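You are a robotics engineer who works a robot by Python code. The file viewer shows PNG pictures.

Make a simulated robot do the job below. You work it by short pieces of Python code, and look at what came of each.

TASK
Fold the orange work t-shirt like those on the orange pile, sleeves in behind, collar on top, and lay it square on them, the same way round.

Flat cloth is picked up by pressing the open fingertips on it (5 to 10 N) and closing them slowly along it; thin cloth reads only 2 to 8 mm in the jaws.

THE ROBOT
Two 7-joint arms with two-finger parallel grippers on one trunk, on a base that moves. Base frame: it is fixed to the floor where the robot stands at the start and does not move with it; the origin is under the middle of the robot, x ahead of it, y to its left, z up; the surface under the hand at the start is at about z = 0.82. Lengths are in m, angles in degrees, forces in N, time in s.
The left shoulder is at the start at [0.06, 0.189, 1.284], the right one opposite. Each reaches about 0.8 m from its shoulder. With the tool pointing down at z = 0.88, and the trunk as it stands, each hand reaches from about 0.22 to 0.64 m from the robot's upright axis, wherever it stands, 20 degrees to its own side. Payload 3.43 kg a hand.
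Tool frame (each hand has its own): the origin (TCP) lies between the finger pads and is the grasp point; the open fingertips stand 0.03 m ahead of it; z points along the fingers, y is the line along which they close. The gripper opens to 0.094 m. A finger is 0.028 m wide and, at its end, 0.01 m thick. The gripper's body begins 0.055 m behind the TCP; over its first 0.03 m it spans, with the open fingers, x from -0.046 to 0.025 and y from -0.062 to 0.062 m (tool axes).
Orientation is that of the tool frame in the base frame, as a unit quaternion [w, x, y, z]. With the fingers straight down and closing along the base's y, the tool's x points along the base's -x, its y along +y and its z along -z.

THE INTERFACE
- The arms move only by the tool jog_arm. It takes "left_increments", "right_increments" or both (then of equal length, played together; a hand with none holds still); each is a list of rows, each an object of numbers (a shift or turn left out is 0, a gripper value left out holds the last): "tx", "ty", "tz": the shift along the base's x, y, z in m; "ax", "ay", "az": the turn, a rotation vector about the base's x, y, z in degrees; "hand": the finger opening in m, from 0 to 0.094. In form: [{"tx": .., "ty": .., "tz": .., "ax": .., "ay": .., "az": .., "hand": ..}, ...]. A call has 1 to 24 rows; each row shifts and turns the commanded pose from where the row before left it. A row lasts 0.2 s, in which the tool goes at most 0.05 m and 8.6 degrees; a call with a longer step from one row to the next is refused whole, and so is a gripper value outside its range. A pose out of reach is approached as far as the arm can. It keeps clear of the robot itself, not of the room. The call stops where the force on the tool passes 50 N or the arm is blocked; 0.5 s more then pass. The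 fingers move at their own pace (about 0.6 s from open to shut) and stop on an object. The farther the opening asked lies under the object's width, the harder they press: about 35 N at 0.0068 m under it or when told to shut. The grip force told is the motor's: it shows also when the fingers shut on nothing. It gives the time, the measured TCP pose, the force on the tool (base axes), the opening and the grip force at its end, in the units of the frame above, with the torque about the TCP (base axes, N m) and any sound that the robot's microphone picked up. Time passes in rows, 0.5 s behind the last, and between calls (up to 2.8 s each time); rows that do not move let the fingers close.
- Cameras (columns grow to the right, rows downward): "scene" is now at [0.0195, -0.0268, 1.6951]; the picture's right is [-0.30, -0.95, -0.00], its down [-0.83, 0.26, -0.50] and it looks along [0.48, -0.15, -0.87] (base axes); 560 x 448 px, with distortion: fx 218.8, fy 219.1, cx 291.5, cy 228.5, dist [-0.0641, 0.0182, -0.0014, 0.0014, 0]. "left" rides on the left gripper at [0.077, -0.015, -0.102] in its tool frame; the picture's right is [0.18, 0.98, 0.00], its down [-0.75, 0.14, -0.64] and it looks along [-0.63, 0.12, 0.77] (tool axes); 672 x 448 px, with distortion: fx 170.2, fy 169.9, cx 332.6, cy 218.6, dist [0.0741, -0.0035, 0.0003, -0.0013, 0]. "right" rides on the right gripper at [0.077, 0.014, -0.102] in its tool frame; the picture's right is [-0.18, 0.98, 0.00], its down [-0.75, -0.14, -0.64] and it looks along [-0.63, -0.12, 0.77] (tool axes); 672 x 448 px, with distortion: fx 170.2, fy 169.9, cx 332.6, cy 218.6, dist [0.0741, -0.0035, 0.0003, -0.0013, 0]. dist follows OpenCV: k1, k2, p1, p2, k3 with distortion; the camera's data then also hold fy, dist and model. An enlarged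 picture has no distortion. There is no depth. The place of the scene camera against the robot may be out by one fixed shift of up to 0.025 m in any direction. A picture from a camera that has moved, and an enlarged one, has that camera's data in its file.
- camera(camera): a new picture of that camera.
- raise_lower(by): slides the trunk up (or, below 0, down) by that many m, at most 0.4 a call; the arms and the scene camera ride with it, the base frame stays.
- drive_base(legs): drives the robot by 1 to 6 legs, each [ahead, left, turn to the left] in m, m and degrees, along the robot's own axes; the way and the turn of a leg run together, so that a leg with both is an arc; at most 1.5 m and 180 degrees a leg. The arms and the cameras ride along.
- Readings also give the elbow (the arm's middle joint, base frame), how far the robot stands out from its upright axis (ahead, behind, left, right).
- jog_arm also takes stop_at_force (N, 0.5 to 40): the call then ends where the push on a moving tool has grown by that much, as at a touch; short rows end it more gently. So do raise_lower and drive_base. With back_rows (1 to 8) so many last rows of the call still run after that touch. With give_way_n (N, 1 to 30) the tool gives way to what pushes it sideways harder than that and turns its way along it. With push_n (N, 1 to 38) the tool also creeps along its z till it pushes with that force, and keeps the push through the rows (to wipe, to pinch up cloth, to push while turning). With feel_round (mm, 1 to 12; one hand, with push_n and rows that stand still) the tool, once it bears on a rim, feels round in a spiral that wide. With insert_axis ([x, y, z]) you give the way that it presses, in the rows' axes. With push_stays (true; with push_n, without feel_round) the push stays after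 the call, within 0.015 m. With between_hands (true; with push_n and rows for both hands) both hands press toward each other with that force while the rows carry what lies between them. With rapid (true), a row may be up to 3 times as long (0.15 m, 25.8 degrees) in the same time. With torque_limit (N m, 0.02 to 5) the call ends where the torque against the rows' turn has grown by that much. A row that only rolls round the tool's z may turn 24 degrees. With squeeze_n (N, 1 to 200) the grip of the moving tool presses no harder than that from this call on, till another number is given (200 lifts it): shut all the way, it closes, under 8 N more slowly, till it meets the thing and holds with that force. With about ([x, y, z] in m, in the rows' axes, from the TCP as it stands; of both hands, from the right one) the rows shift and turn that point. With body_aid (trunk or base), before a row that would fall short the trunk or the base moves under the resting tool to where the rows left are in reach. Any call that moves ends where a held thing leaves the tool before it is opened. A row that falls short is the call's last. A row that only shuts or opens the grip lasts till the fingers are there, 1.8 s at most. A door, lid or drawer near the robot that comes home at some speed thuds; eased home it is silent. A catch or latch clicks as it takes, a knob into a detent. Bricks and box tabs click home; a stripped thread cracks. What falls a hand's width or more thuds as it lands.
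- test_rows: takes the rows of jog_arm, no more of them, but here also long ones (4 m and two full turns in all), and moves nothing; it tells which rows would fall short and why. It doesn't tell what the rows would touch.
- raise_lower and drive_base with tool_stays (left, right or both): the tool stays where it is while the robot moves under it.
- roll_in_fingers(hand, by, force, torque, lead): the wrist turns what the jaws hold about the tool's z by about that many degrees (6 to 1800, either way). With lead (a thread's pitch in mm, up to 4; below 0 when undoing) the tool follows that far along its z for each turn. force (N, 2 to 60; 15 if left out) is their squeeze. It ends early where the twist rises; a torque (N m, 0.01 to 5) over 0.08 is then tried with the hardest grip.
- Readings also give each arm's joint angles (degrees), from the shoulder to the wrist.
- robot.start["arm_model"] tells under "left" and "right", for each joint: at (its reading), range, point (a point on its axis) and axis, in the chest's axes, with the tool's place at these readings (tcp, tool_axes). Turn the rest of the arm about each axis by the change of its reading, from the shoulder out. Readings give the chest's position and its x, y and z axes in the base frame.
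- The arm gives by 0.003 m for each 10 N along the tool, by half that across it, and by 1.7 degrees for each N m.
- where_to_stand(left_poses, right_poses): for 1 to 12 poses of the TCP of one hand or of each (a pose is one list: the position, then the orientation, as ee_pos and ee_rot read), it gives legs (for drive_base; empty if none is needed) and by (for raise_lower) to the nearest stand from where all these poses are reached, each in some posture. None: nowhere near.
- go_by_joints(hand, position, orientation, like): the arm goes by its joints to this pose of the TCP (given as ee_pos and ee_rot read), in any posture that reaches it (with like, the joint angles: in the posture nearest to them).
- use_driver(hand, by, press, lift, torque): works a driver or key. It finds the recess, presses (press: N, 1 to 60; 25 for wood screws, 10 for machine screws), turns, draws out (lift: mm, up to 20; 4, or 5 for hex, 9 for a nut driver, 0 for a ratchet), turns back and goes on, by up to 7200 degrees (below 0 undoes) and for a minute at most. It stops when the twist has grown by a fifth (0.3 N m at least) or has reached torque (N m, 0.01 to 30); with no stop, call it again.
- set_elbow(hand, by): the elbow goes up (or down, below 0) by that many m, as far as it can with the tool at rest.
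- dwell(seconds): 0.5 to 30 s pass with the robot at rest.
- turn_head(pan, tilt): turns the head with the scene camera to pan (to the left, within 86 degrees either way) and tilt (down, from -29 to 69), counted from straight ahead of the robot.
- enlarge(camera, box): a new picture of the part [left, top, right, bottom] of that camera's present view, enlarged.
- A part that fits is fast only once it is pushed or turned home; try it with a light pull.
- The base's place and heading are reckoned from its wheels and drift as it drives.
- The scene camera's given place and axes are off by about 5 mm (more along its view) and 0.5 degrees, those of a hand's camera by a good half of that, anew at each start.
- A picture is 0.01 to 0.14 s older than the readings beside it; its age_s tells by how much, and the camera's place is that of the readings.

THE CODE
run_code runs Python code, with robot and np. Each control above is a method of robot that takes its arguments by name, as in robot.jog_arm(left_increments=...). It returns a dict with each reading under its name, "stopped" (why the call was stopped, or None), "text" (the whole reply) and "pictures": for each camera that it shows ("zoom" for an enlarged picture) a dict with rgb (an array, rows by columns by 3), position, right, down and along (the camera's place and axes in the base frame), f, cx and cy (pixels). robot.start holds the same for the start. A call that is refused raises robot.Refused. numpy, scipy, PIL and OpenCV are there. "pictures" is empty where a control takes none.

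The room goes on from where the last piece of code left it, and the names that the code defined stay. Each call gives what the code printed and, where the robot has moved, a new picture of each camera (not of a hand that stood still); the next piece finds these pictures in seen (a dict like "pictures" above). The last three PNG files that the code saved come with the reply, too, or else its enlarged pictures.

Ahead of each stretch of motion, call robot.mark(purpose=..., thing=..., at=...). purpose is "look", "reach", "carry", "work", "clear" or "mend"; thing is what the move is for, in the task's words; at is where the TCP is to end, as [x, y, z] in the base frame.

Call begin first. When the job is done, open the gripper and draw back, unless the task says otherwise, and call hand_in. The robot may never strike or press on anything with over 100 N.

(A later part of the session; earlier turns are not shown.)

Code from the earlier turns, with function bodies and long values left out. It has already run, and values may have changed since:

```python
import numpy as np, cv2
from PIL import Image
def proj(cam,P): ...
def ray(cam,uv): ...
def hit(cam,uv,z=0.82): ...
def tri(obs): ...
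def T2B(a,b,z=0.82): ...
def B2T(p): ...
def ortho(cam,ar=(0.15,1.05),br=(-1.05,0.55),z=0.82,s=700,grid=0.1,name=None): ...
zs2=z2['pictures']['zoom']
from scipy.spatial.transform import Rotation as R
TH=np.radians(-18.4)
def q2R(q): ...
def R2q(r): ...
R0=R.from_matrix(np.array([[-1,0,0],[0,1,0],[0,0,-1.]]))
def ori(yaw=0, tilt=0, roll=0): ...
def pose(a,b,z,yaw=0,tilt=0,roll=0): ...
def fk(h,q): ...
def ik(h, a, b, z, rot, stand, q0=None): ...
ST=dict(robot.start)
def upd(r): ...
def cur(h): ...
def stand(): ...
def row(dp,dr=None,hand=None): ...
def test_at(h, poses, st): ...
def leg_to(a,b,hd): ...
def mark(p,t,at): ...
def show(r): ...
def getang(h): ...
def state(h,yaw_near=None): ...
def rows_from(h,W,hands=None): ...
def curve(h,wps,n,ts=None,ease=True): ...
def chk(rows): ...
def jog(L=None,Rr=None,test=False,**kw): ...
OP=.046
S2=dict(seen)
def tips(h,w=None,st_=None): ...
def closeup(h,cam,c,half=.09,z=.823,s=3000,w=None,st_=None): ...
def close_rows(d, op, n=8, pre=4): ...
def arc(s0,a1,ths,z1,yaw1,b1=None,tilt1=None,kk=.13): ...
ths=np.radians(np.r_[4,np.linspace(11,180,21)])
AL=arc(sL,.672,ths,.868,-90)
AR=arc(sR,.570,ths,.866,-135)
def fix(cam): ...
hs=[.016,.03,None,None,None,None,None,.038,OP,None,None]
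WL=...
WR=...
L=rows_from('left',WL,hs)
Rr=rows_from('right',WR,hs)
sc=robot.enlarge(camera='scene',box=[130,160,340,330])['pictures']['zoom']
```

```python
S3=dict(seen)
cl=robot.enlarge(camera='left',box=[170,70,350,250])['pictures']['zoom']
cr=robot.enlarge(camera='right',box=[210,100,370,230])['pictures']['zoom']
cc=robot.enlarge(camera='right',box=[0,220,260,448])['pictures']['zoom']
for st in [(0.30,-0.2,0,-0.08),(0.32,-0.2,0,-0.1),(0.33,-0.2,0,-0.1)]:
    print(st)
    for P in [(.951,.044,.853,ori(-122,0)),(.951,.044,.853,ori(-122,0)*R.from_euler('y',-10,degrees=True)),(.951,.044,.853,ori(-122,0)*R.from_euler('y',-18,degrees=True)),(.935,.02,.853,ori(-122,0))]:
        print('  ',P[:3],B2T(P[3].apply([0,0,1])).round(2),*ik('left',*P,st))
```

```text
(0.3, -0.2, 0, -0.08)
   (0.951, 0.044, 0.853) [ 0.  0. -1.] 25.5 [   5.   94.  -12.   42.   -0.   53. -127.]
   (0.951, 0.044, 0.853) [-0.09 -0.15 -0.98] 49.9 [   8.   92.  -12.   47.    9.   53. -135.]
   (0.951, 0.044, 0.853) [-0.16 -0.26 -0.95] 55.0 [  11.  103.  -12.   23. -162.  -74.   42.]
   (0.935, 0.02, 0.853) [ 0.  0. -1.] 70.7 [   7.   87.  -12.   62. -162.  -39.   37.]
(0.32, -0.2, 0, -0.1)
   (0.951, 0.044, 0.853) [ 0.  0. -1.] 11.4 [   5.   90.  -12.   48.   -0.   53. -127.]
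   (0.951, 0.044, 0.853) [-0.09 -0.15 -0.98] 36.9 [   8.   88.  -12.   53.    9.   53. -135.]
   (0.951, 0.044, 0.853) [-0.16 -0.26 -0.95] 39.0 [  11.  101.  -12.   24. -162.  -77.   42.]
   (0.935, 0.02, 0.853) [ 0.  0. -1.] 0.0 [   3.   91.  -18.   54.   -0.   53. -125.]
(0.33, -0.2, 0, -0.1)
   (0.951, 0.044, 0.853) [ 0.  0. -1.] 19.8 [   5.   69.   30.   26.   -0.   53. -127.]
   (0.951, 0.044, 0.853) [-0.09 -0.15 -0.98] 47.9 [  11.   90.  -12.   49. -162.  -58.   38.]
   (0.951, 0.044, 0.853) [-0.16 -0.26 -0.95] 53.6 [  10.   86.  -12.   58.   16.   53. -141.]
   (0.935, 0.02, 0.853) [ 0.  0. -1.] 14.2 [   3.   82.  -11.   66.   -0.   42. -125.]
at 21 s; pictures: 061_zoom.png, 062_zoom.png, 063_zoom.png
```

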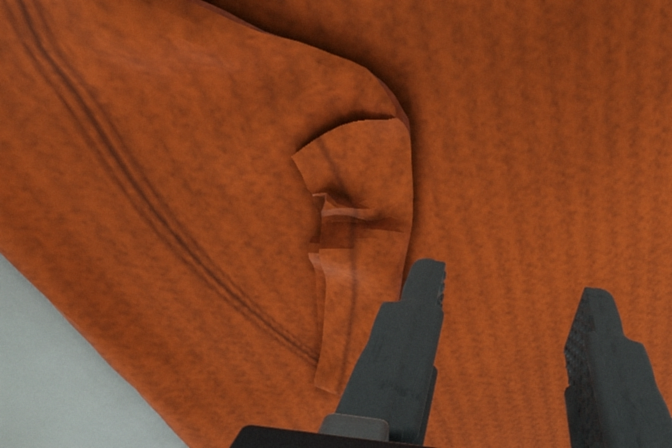

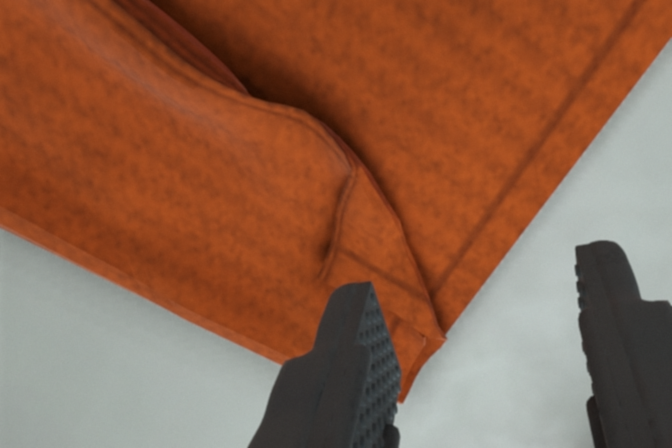

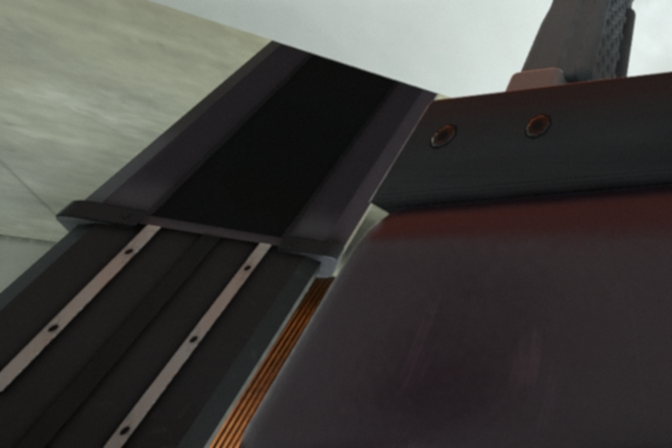

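```python
Image.fromarray(cv2.resize(np.ascontiguousarray(S2['left']['rgb'][90:448,0:300]),None,fx=2.5,fy=2.5,interpolation=cv2.INTER_CUBIC)).save('a.png')
ccl=robot.enlarge(camera='left',box=[0,250,200,448])['pictures']['zoom']
for u_ in[(57,216),(335,258),(140,222),(280,245)]:
    d=ray(cc,u_);o=B2T(cc['position']);d=B2T(d)
    print(u_,[(o+d*(a_-o[0])/d[0]).round(3) for a_ in(-.02,0,.02)])
for u_ in[(107,365),(100,372),(20,333)]:
    d=ray(S2['left'],u_);o=B2T(S2['left']['position']);d=B2T(d)
    print(u_,[(o+d*(a_-o[0])/d[0]).round(3) for a_ in(-.02,0,.02)])
for st in [(0.30,-0.2,0,-0.08),(0.32,-0.2,0,-0.08),(0.32,-0.2,0,-0.05)]:
    print(st)
    for P in [(.961,.04,.853,ori(-122,0)*R.from_euler('y',t,degrees=True)) for t in(8,14,20)]:
        print('  ',P[:3],B2T(P[3].apply([0,0,1])).round(2),*ik('left',*P,st,q0=[5,85,0,45,0,45,-125]))
```

```text
(57, 216) [array([-0.02 , -0.063,  0.903]), array([ 0.   , -0.071,  0.907]), array([ 0.02 , -0.079,  0.912])]
(335, 258) [array([-0.02 , -0.31 ,  0.903]), array([ 0.   , -0.311,  0.907]), array([ 0.02 , -0.313,  0.911])]
(140, 222) [array([-0.02 , -0.121,  0.898]), array([ 0.   , -0.128,  0.902]), array([ 0.02 , -0.135,  0.906])]
(280, 245) [array([-0.02 , -0.249,  0.899]), array([ 0.   , -0.252,  0.903]), array([ 0.02 , -0.256,  0.907])]
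(107, 365) [array([-0.02 , -0.326,  0.89 ]), array([ 0.   , -0.295,  0.896]), array([ 0.02 , -0.265,  0.902])]
(100, 372) [array([-0.02 , -0.323,  0.899]), array([ 0.   , -0.293,  0.905]), array([ 0.02 , -0.262,  0.91 ])]
(20, 333) [array([-0.02 , -0.155,  0.89 ]), array([ 0.   , -0.135,  0.896]), array([ 0.02 , -0.115,  0.901])]
(0.3, -0.2, 0, -0.08)
   (0.961, 0.04, 0.853) [ 0.07  0.12 -0.99] 16.0 [   3.   97.  -12.   36.   -8.   53. -120.]
   (0.961, 0.04, 0.853) [ 0.13  0.21 -0.97] 5.5 [   1.   99.  -12.   33.  -15.   53. -115.]
   (0.961, 0.04, 0.853) [ 0.18  0.29 -0.94] 0.0 [  -1.   98.  -13.   37.  -23.   50. -107.]
(0.32, -0.2, 0, -0.08)
   (0.961, 0.04, 0.853) [ 0.07  0.12 -0.99] 1.6 [   3.   96.  -12.   39.   -8.   53. -120.]
   (0.961, 0.04, 0.853) [ 0.13  0.21 -0.97] 0.0 [   1.   89.   -5.   43.  -16.   46. -112.]
   (0.961, 0.04, 0.853) [ 0.18  0.29 -0.94] 0.0 [  -1.   83.    4.   43.  -26.   42. -102.]
(0.32, -0.2, 0, -0.05)
   (0.961, 0.04, 0.853) [ 0.07  0.12 -0.99] 4.8 [   3.  101.  -12.   33.   -8.   53. -120.]
   (0.961, 0.04, 0.853) [ 0.13  0.21 -0.97] 0.0 [   1.   99.  -11.   38.  -16.   48. -113.]
   (0.961, 0.04, 0.853) [ 0.18  0.29 -0.94] 0.0 [  -1.   94.   -7.   44.  -26.   42. -102.]
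at 21 s; pictures: a.png
```

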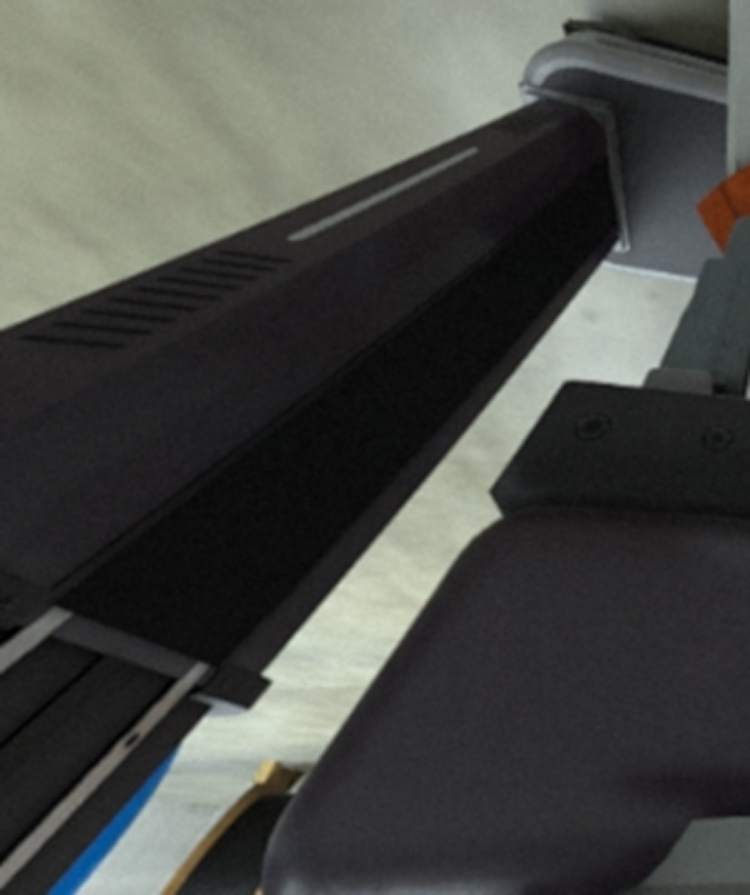

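```python
e1=robot.enlarge(camera='scene',box=[400,110,560,290])['pictures']['zoom']
Image.fromarray(zs2['rgb']).resize((1120,890)).save('a.png')
Image.fromarray(e1['rgb']).resize((1120,890)).save('b.png')
for u_ in [(270,411),(330,385),(225,400),(240,430),(480,392),(200,440)]: print(u_,[B2T(hit(zs2,u_,z)).round(2) for z in(.0,.15,.3)])
```

```text
(270, 411) [array([ 0.45, -1.41,  0.  ]), array([ 0.41, -1.28,  0.15]), array([ 0.37, -1.16,  0.3 ])]
(330, 385) [array([ 0.51, -1.58,  0.  ]), array([ 0.47, -1.44,  0.15]), array([ 0.42, -1.3 ,  0.3 ])]
(225, 400) [array([ 0.47, -1.31,  0.  ]), array([ 0.43, -1.2 ,  0.15]), array([ 0.39, -1.08,  0.3 ])]
(240, 430) [array([ 0.4 , -1.32,  0.  ]), array([ 0.37, -1.21,  0.15]), array([ 0.33, -1.09,  0.3 ])]
(480, 392) [array([ 0.5 , -1.92, -0.  ]), array([ 0.45, -1.76,  0.15]), array([ 0.41, -1.59,  0.3 ])]
(200, 440) [array([ 0.38, -1.22,  0.  ]), array([ 0.35, -1.11,  0.15]), array([ 0.32, -1.01,  0.3 ])]
at 21 s; pictures: a.png, b.png
```

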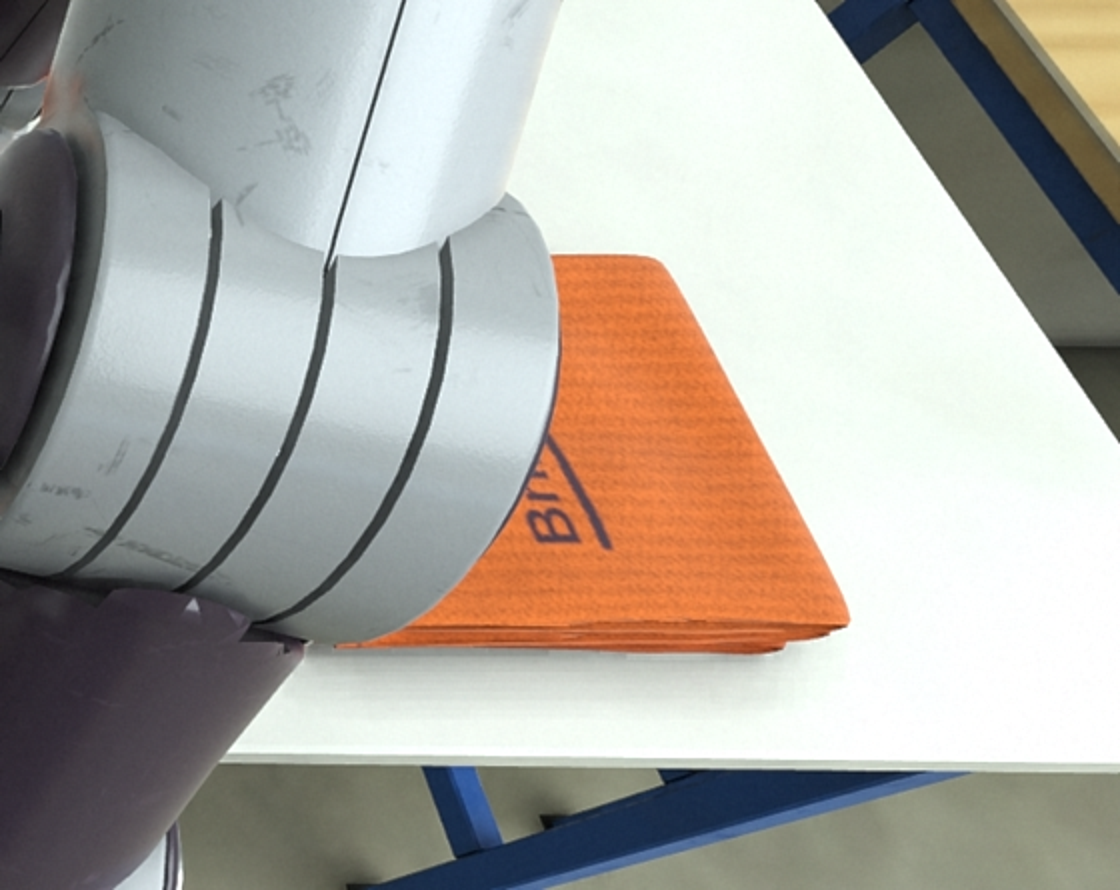

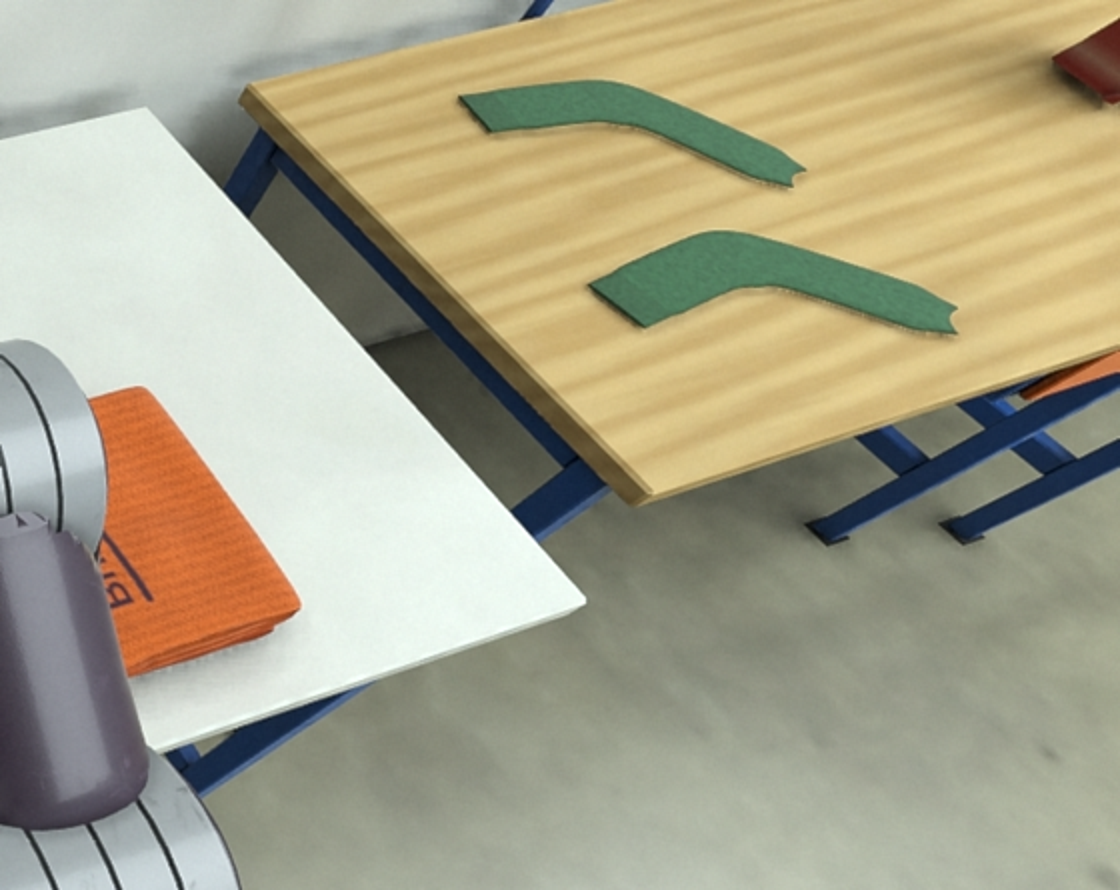

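```python
mark('reach','far sleeve and hem corner of the orange t-shirt',T2B(.96,.04,.853))
r=upd(robot.drive_base(legs=[leg_to(0.322,-0.20,-0.5)]));show(r)
if r['stopped'] is None:
    r=upd(robot.raise_lower(by=-0.06));show(r)
sc=robot.enlarge(camera='scene',box=[90,190,370,400])['pictures']['zoom']
```

```text
t 23.6 stopped None
  left [0.956  0.058  0.9489] z [ 0.17 -0.   -0.99] y [ 0.93 -0.34  0.16] F [ 0.1  0.3 -0.3] w 0.0462 0.0 [7.9, 75.6, 3.7, 55.0, 2.7, 35.8, -119.5]
  right [ 0.8663 -0.4115  0.9495] z [-0.  0. -1.] y [ 0.7  -0.71 -0.  ] F [0.3 0.1 0.1] w 0.0462 0.2 [2.5, 63.8, 9.3, 74.1, 0.2, 32.8, 132.1]
  stand [ 0.3242 -0.1991 -0.6   ] chest z 1.2823
t 24.9 stopped None
  left [0.9541 0.0579 0.8901] z [ 0.17 -0.01 -0.99] y [ 0.93 -0.34  0.16] F [ 0.4 -0.1 -0.2] w 0.0462 0.0 [7.9, 75.8, 3.4, 55.4, 2.7, 35.6, -119.5]
  right [ 0.8648 -0.4122  0.8906] z [-0.  0. -1.] y [ 0.7  -0.71 -0.  ] F [ 0.  -0.1 -0.2] w 0.0462 0.0 [2.5, 63.6, 10.1, 73.5, 0.2, 32.8, 132.0]
  stand [ 0.3241 -0.1992 -0.6   ] chest z 1.2236
at 25 s; pictures: scene, right, left, 068_zoom.png
```

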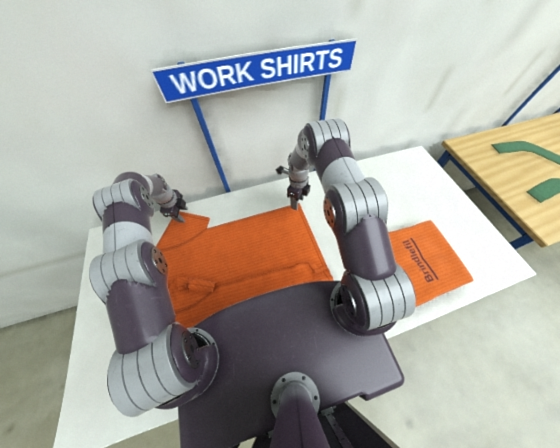

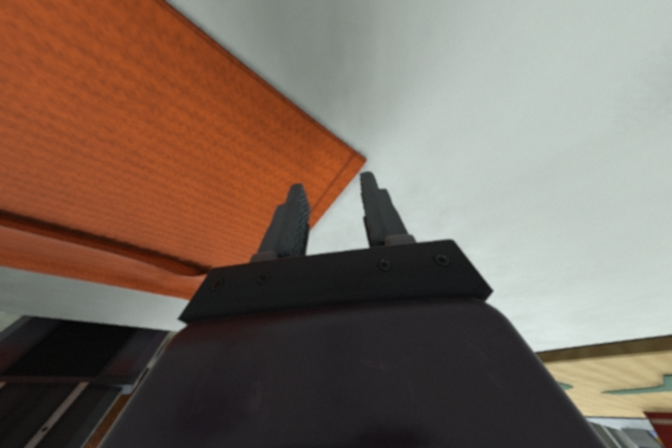

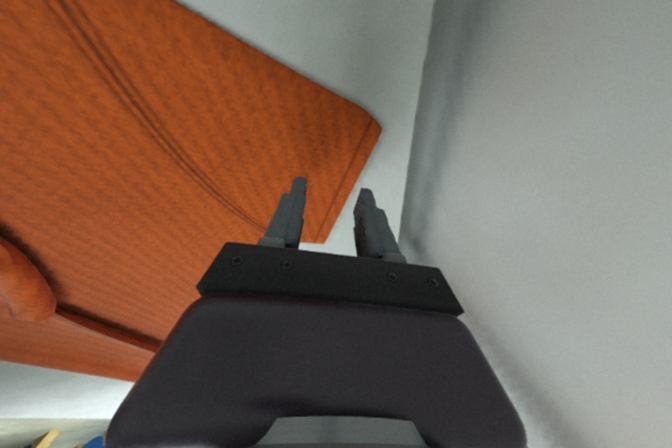

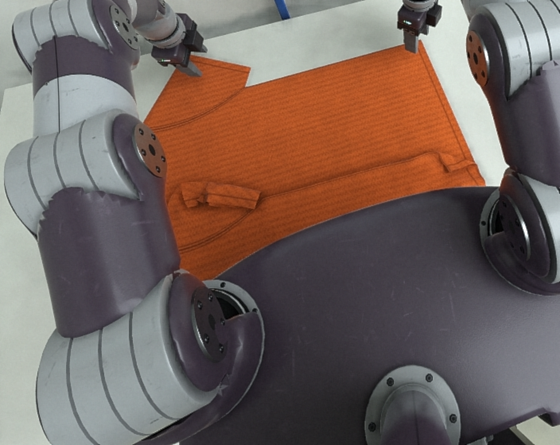

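```python
S4=dict(seen)
cl=robot.enlarge(camera='left',box=[230,80,440,260])['pictures']['zoom']
cr=robot.enlarge(camera='right',box=[240,110,440,260])['pictures']['zoom']
Image.fromarray(np.hstack([closeup('left',cl,(.96,.04),half=.11,s=2454.5),closeup('right',cr,(.865,-.405))][i][:540] for i in (0,1)) if False else np.hstack([closeup('left',cl,(.96,.04),half=.11,s=2500)[:540],closeup('right',cr,(.865,-.405))[:540]])).save('a.png')
ortho(fix(sc),ar=(.45,1.1),br=(-.55,.35),z=.824,s=1100,grid=.05,name='b.png');
```

```text
at 25 s; pictures: a.png, b.png
```

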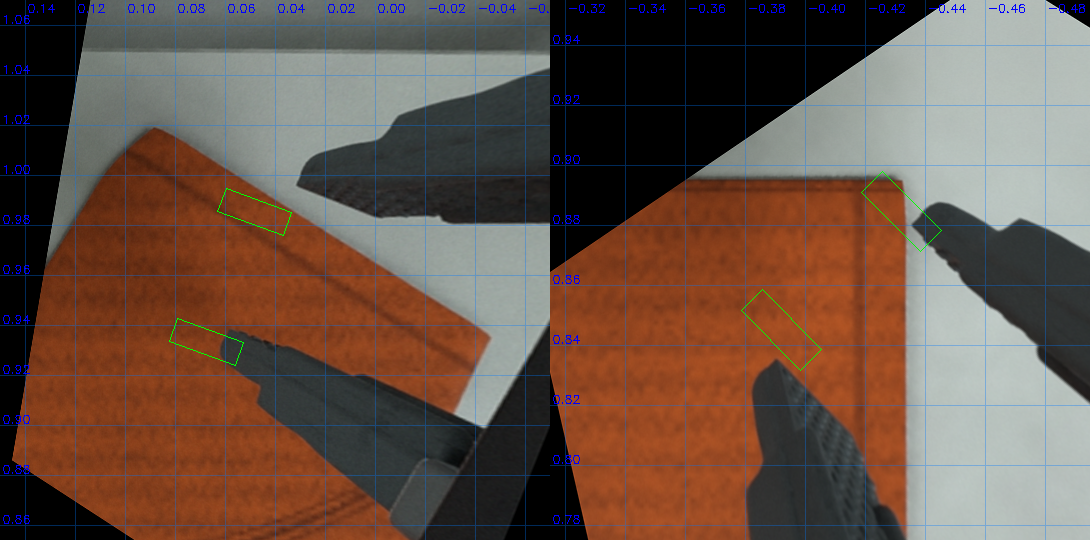

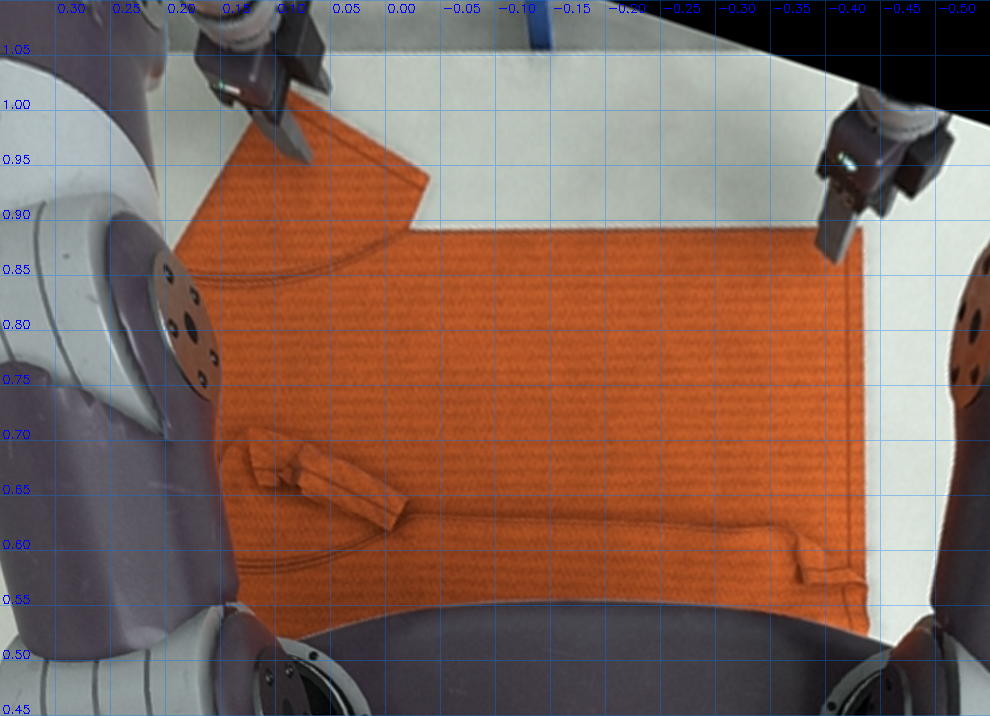

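```python
def ang(ro):
    M=R.from_euler('z',-np.degrees(TH),degrees=True)*ro*R0.inv();e=M.as_euler('YXZ',degrees=True)
    return [e[2],-e[0],e[1]]
oL=ori(-122,0)*R.from_euler('y',12,degrees=True);aL=ang(oL);print(aL,(ori(*aL)*oL.inv()).magnitude())
nS=np.array([-.847,.531]);OPL=.036;OPR=.038
tipL=np.array([.990,.041])+nS*(.009+OPL/2)
gL=tipL-0.03*B2T(oL.apply([0,0,1]))[:2]
uR=np.array([-.7071,.7071]);gR=np.array([.894,-.433])+uR*(.02+OPR/2)
WL=curve('left',[(*gL,.863,*aL)],4);WR=curve('right',[(*gR,.858,-135)],4)
s0=np.r_[gL+nS*.016,.856,aL];s1=np.r_[gR+uR*.017,.852,-135,0,0]
AL=arc(s0,.636,ths[1::2],.878,-58,b1=s0[1]+.005,tilt1=0);AR=arc(s1,.735,ths[1::2],.866,-45)
jog(rows_from('left',np.vstack([WL,[[*gL,.854,*aL]],AL])),rows_from('right',np.vstack([WR,[[*gR,.851,-135,0,0]],AR])),test=True)
```

```text
[np.float64(-122.57163272628821), np.float64(6.42658424120553), np.float64(10.155431505612972)] 2.673852706689066e-16
[(np.float64(0.047), np.float64(6.2)), (np.float64(0.023), np.float64(8.5))] every row is in reach
at 25 s; pictures: scene
```

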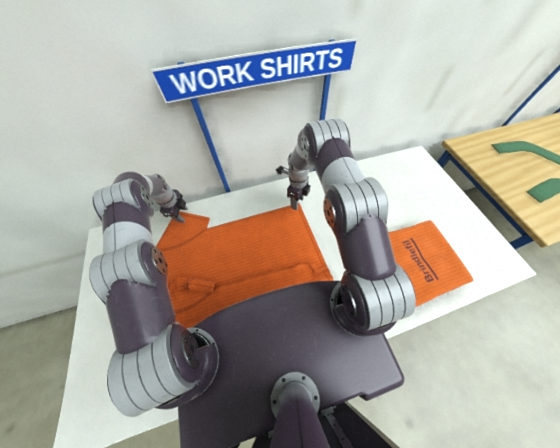

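```python
r=jog(rows_from('left',WL,[.041,OPL,None,None]),rows_from('right',WR,[OPR,None,None,None]))
r=jog(close_rows(nS,OPL,n=7,pre=8),close_rows(uR,OPR,n=7,pre=8),push_n=7)
cl=robot.enlarge(camera='left',box=[240,110,440,260])['pictures']['zoom']
cr=robot.enlarge(camera='right',box=[240,110,440,260])['pictures']['zoom']
```

```text
t 26.8 stopped None
  left [0.9639 0.0509 0.8629] z [ 0.11  0.18 -0.98] y [ 0.85 -0.53  0.  ] F [0.3 0.3 0. ] w 0.036 0.2 [3.0, 87.0, -0.9, 42.8, -14.0, 44.9, -115.2]
  right [ 0.8669 -0.4054  0.8571] z [ 0. -0. -1.] y [ 0.7  -0.71  0.  ] F [ 0.1 -0.2  0. ] w 0.0383 0.2 [1.6, 68.8, 10.4, 69.6, -0.2, 31.0, 133.1]
  stand [ 0.3241 -0.1992 -0.6   ] chest z 1.2235
t 30.3 stopped None
  left [0.9528 0.0605 0.8562] z [ 0.11  0.18 -0.98] y [ 0.85 -0.53  0.  ] F [ 1.  -0.4  7.2] w 0.0043 7.8 [4.1, 84.6, 1.4, 46.5, -14.8, 41.1, -114.9]
  right [ 0.8565 -0.3936  0.8512] z [ 0.01 -0.   -1.  ] y [ 0.71 -0.71  0.01] F [ 0.9 -0.9  6.9] w 0.002 35.0 [0.2, 67.8, 11.9, 71.6, -0.5, 28.2, 134.8]
  stand [ 0.3241 -0.1992 -0.6   ] chest z 1.2237
at 30 s; pictures: scene, right, left, 076_zoom.png, 077_zoom.png
```

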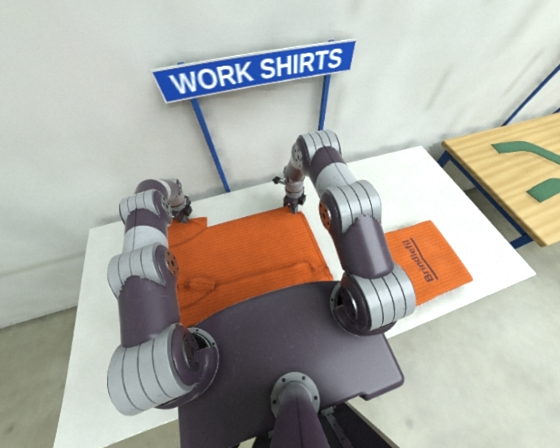

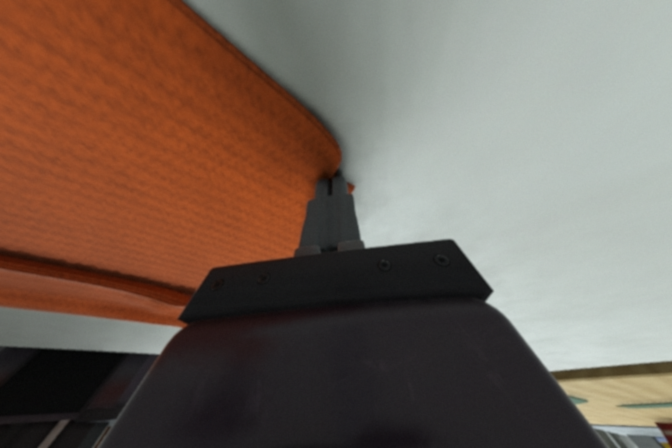

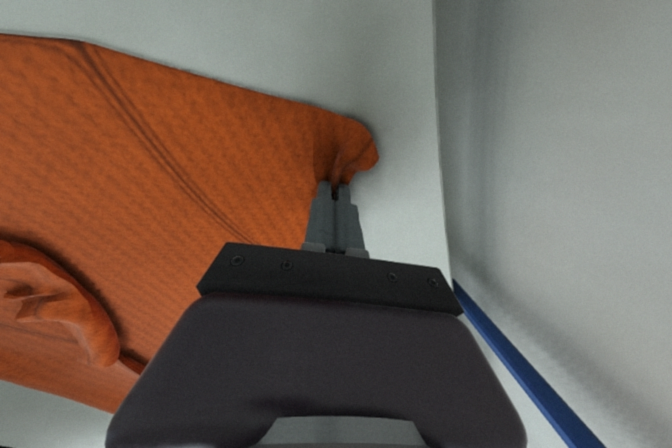

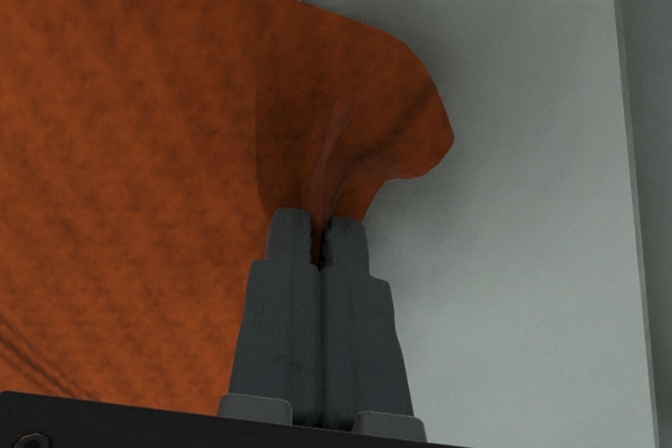

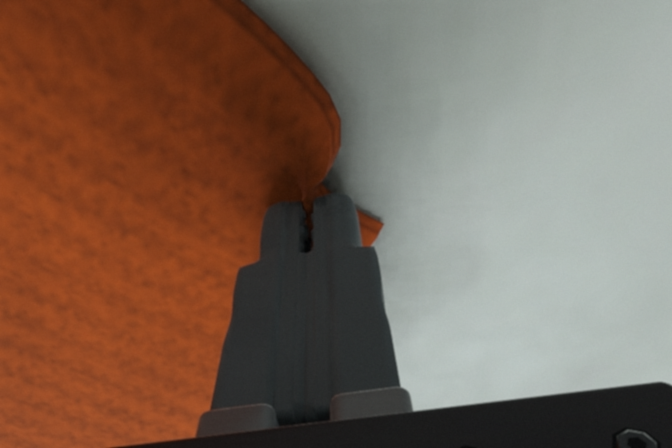

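```python
sL=state('left');sR=state('right');sR[4:]=0
AL=arc(sL,.635,ths,.880,-58,b1=sL[1]+.004,tilt1=0);AR=arc(sR,.735,ths,.866,-45)
mark('work','fold the far side of the orange t-shirt in',T2B(*AL[-1,:3]))
r=jog(rows_from('left',AL[:18]),rows_from('right',AR[:18]))
sc=robot.enlarge(camera='scene',box=[130,170,360,340])['pictures']['zoom']
ortho(fix(sc),ar=(.45,1.0),br=(-.55,.35),z=.828,s=1100,grid=.05,name='b.png');
```

```text
t 34.5 stopped None
  left [0.6759 0.064  0.9499] z [ 0.02  0.03 -1.  ] y [0.94 0.34 0.03] F [ 0.5 -0.3 -0.2] w 0.0043 7.4 [13.7, 25.9, 32.7, 114.2, -15.6, 6.0, -67.9]
  right [ 0.7499 -0.3929  0.8899] z [-0.01 -0.   -1.  ] y [ 0.88  0.47 -0.01] F [ 0.4  0.1 -0.1] w 0.002 34.8 [0.3, 46.7, 23.5, 98.0, -1.1, 12.0, 62.1]
  stand [ 0.3241 -0.1992 -0.6   ] chest z 1.2236
at 35 s; pictures: scene, right, left, b.png
```

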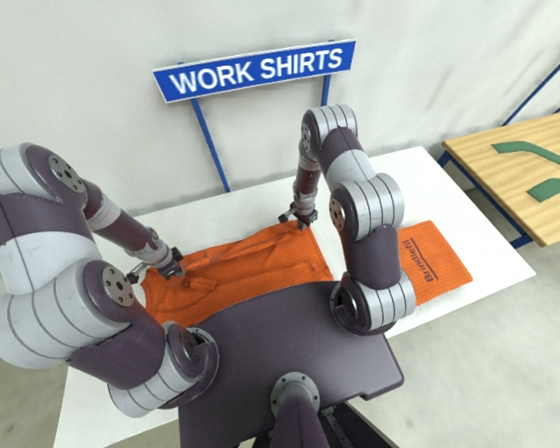

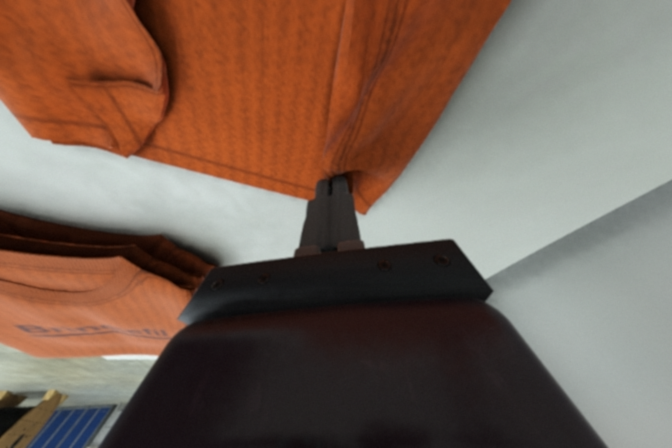

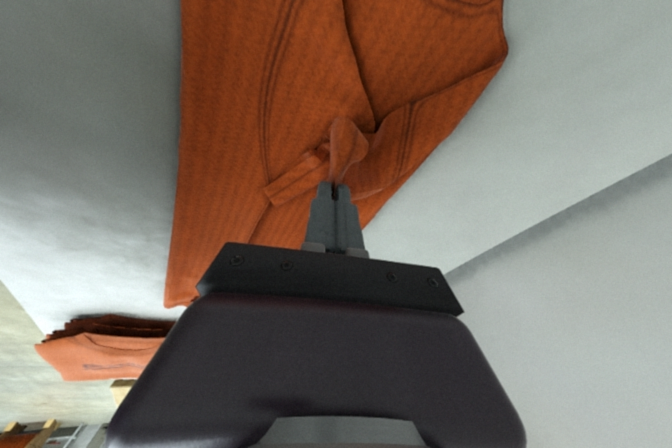

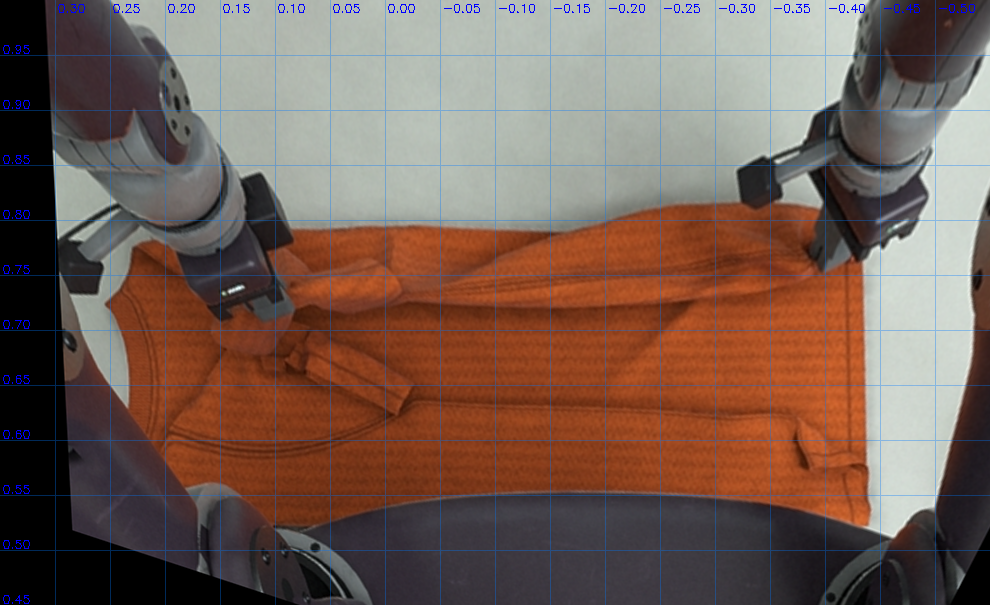

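```python
S5=dict(seen)
a1=robot.enlarge(camera='scene',box=[195,205,335,295])['pictures']['zoom']
a2=robot.enlarge(camera='right',box=[240,0,520,230])['pictures']['zoom']
a3=robot.enlarge(camera='left',box=[240,40,520,260])['pictures']['zoom']
Image.fromarray(a1['rgb']).resize((1120,int(1120*a1['rgb'].shape[0]/a1['rgb'].shape[1])),Image.BICUBIC).save('a.png')
Image.fromarray(a2['rgb']).save('b.png');Image.fromarray(a3['rgb']).save('c.png')
```

```text
at 36 s; pictures: a.png, b.png, c.png
```

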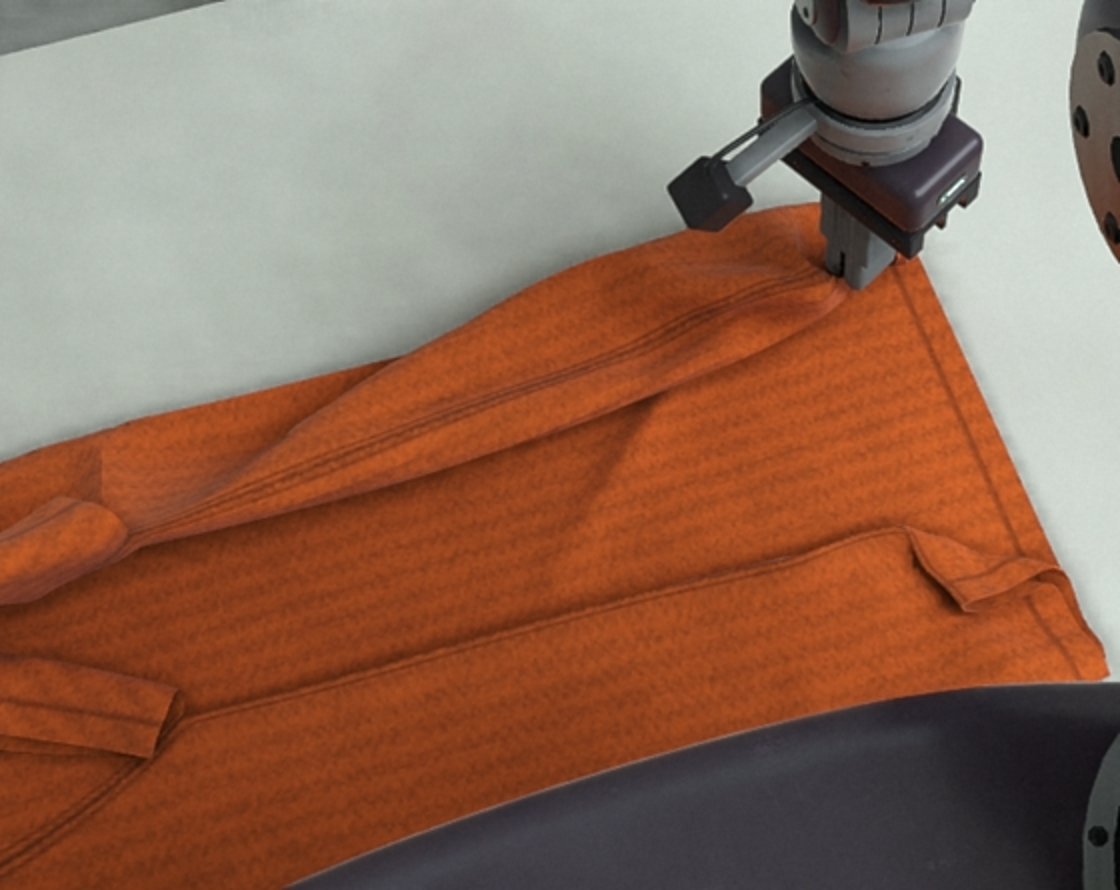

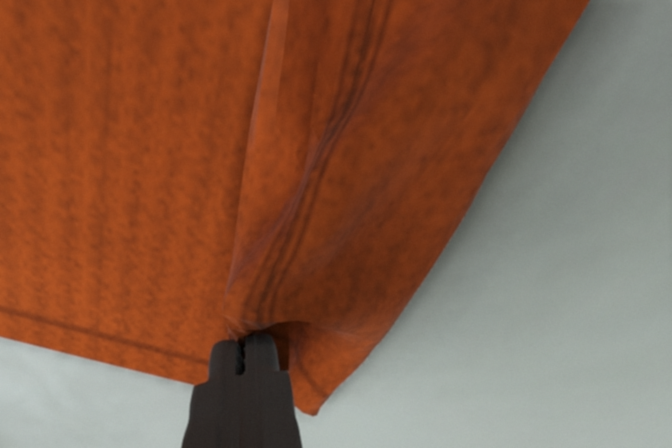

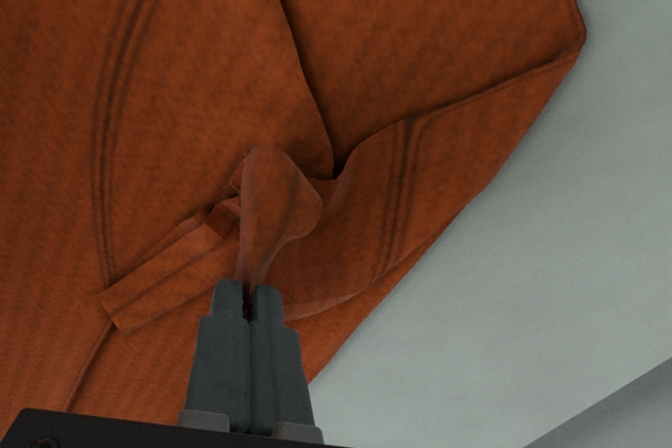

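```python
for u_ in[(313,414),(385,335),(465,215),(585,5)]: print('right cam',B2T(hit(a2,u_,.830)),B2T(hit(a2,u_,.84)))
for u_ in[(583,45),(490,185),(400,285),(310,383)]: print('left cam',B2T(hit(a3,u_,.830)))
for u_ in[(180,20),(178,180),(165,305)]: print('near edge',B2T(hit(S5['left'],u_,.830)))
print(B2T(hit(S5['right'],(33,137),.83)))
```

```text
right cam [ 0.8002 -0.4288  0.83  ] [ 0.7956 -0.4219  0.84  ]
right cam [ 0.813  -0.3735  0.83  ] [ 0.8076 -0.37    0.84  ]
right cam [ 0.8154 -0.3192  0.83  ] [ 0.8099 -0.3191  0.84  ]
right cam [ 0.8125 -0.2631  0.83  ] [ 0.8071 -0.2665  0.84  ]
left cam [0.7758 0.219  0.83  ]
left cam [0.7907 0.1567 0.83  ]
left cam [0.7918 0.0844 0.83  ]
left cam [ 0.792  -0.0186  0.83  ]
near edge [0.5213 0.0952 0.83  ]
near edge [ 0.5204 -0.0647  0.83  ]
near edge [ 0.5159 -0.4439  0.83  ]
[ 0.5129 -0.4393  0.83  ]
at 36 s; pictures: none, as the robot has not moved
```

```python
WL=curve('left',[(.655,.064,.918,-63,.5,1),(.638,.064,.882,-58,0,0)],5)
WR=curve('right',[(.724,-.394,.880,-53),(.704,-.395,.866,-45)],5)
r=jog(rows_from('left',WL),rows_from('right',WR))
sc=robot.enlarge(camera='scene',box=[130,170,360,340])['pictures']['zoom']
ortho(fix(sc),ar=(.45,1.0),br=(-.55,.35),z=.830,s=1100,grid=.05,name='b.png');
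```

```text
t 36.9 stopped None
  left [0.6379 0.0638 0.8815] z [-0.   -0.01 -1.  ] y [ 0.85  0.53 -0.  ] F [ 0.2  0.1 -0.1] w 0.0043 7.4 [17.1, 25.6, 55.0, 100.7, -15.6, -1.3, -58.9]
  right [ 0.7036 -0.3945  0.8665] z [ 0. -0. -1.] y [0.71 0.7  0.  ] F [0.4 0.1 0.2] w 0.002 35.2 [0.9, 46.0, 29.0, 103.6, -0.8, 1.2, 44.5]
  stand [ 0.3241 -0.1992 -0.6   ] chest z 1.2238
at 37 s; pictures: scene, right, left, b.png
```

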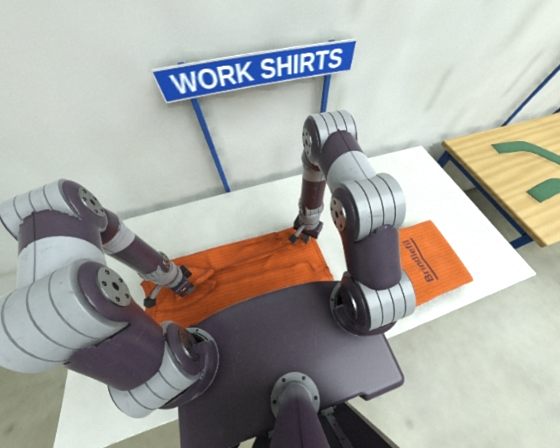

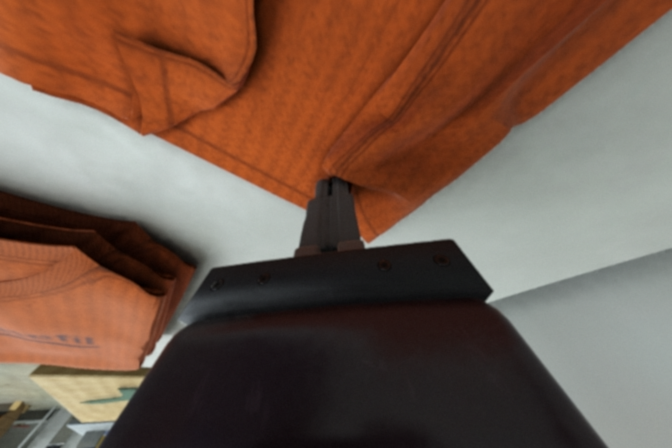

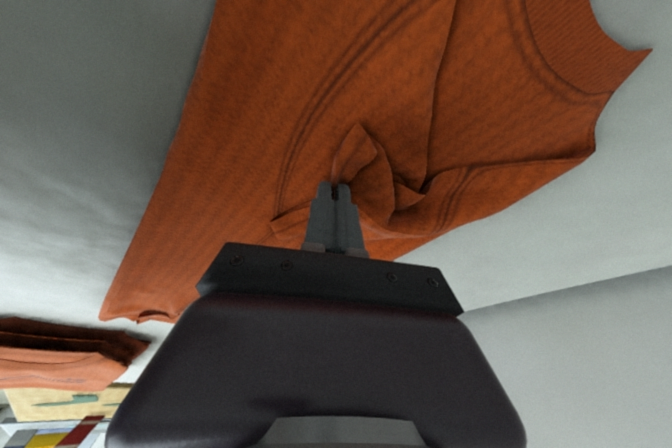

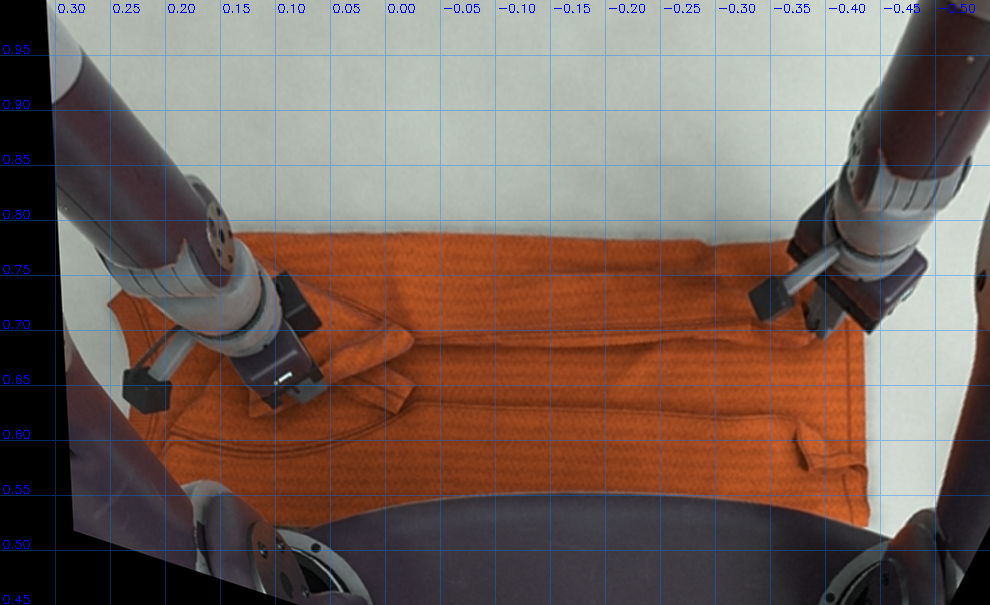

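```python
def test2(PL,PR,st):
    s=stand();Rd=R.from_euler('z',s[2]-st[2],degrees=True);out={}
    dz=ST['chest position'][2]-(1.2833+st[3])
    for h,poses in(('left',PL),('right',PR)):
        p,r=cur(h);rows=[]
        for w in poses:
            w=list(w)+[0]*(6-len(w))
            P=T2B(s[0],s[1],0)+Rd.apply(T2B(*w[:3])-T2B(st[0],st[1],0))+np.array([0,0,dz]);RR=Rd*ori(*w[3:])
            rows.append(row(P-p,RR*r.inv()));p,r=P,RR
        out[h+'_increments']=rows
    return robot.test_rows(**out)['text']
for st in[(.26,-.36,25,-.06),(.26,-.40,25,-.06),(.25,-.40,32,-.06),(.26,-.36,25,0)]:
    PL=[(.55,-.2,.97,0),(.55,-.40,.9,0),(.55,-.40,.855,0),(.55,-.26,1.09,0),(.55,-.14,.88,0)]
    PR=[(.74,-.4,.97,0),(.755,-.40,.9,0),(.755,-.40,.855,0),(.755,-.26,1.09,0),(.755,-.14,.88,0)]
    print(st,test2(PL,PR,st))
```

```text
(0.26, -0.36, 25, -0.06) every row is in reach
(0.26, -0.4, 25, -0.06) every row is in reach
(0.25, -0.4, 32, -0.06) every row is in reach
(0.26, -0.36, 25, 0) every row is in reach
at 37 s; pictures: scene
```

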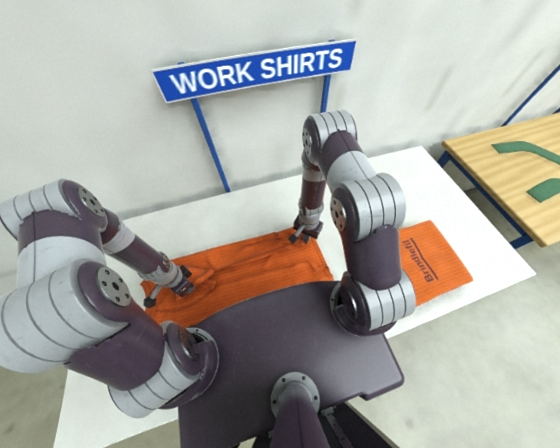

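```python
WL=curve('left',[(.627,.057,.881,-58),(.61,.045,.884,-58),(.625,.02,.92,-48),(.70,-.10,.97,-25)],11,ts=[0,2,4,6.3,11],ease=False)
WR=curve('right',[(.694,-.405,.866,-45),(.678,-.42,.869,-45),(.69,-.425,.905,-40),(.745,-.44,.97,-25)],11,ts=[0,2,4,6.3,11],ease=False)
hs=[.016,.03,None,None,None,None,.04,.05,.056,None,None]
L=rows_from('left',WL,hs);Rr=rows_from('right',WR,hs);t=robot.test_rows(left_increments=L,right_increments=Rr)['text'];print(t,chk(L),chk(Rr))
if t.startswith('every'):
    mark('clear','far side of the orange t-shirt',T2B(*WL[-1,:3]))
    r=jog(L,Rr)
    sc=robot.enlarge(camera='scene',box=[130,170,360,340])['pictures']['zoom']
    ortho(fix(sc),ar=(.45,1.0),br=(-.55,.35),z=.830,s=1100,grid=.05,name='b.png');
```

```text
every row is in reach (np.float64(0.04), np.float64(5.6)) (np.float64(0.021), np.float64(3.7))
t 40.2 stopped None
  left [ 0.7013 -0.1     0.9698] z [-0.    0.01 -1.  ] y [0.42 0.91 0.  ] F [ 0.1  0.1 -0.2] w 0.0564 0.1 [-15.7, 15.2, 48.8, 95.8, -0.8, 20.2, -8.1]
  right [ 0.7456 -0.4408  0.9694] z [ 0. -0. -1.] y [0.42 0.91 0.  ] F [ 0.1 -0.1  0. ] w 0.0561 0.1 [7.9, 26.6, 35.4, 95.4, 0.1, 22.4, 16.2]
  stand [ 0.3241 -0.1992 -0.6   ] chest z 1.2254
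at 40 s; pictures: scene, right, left, b.png
```

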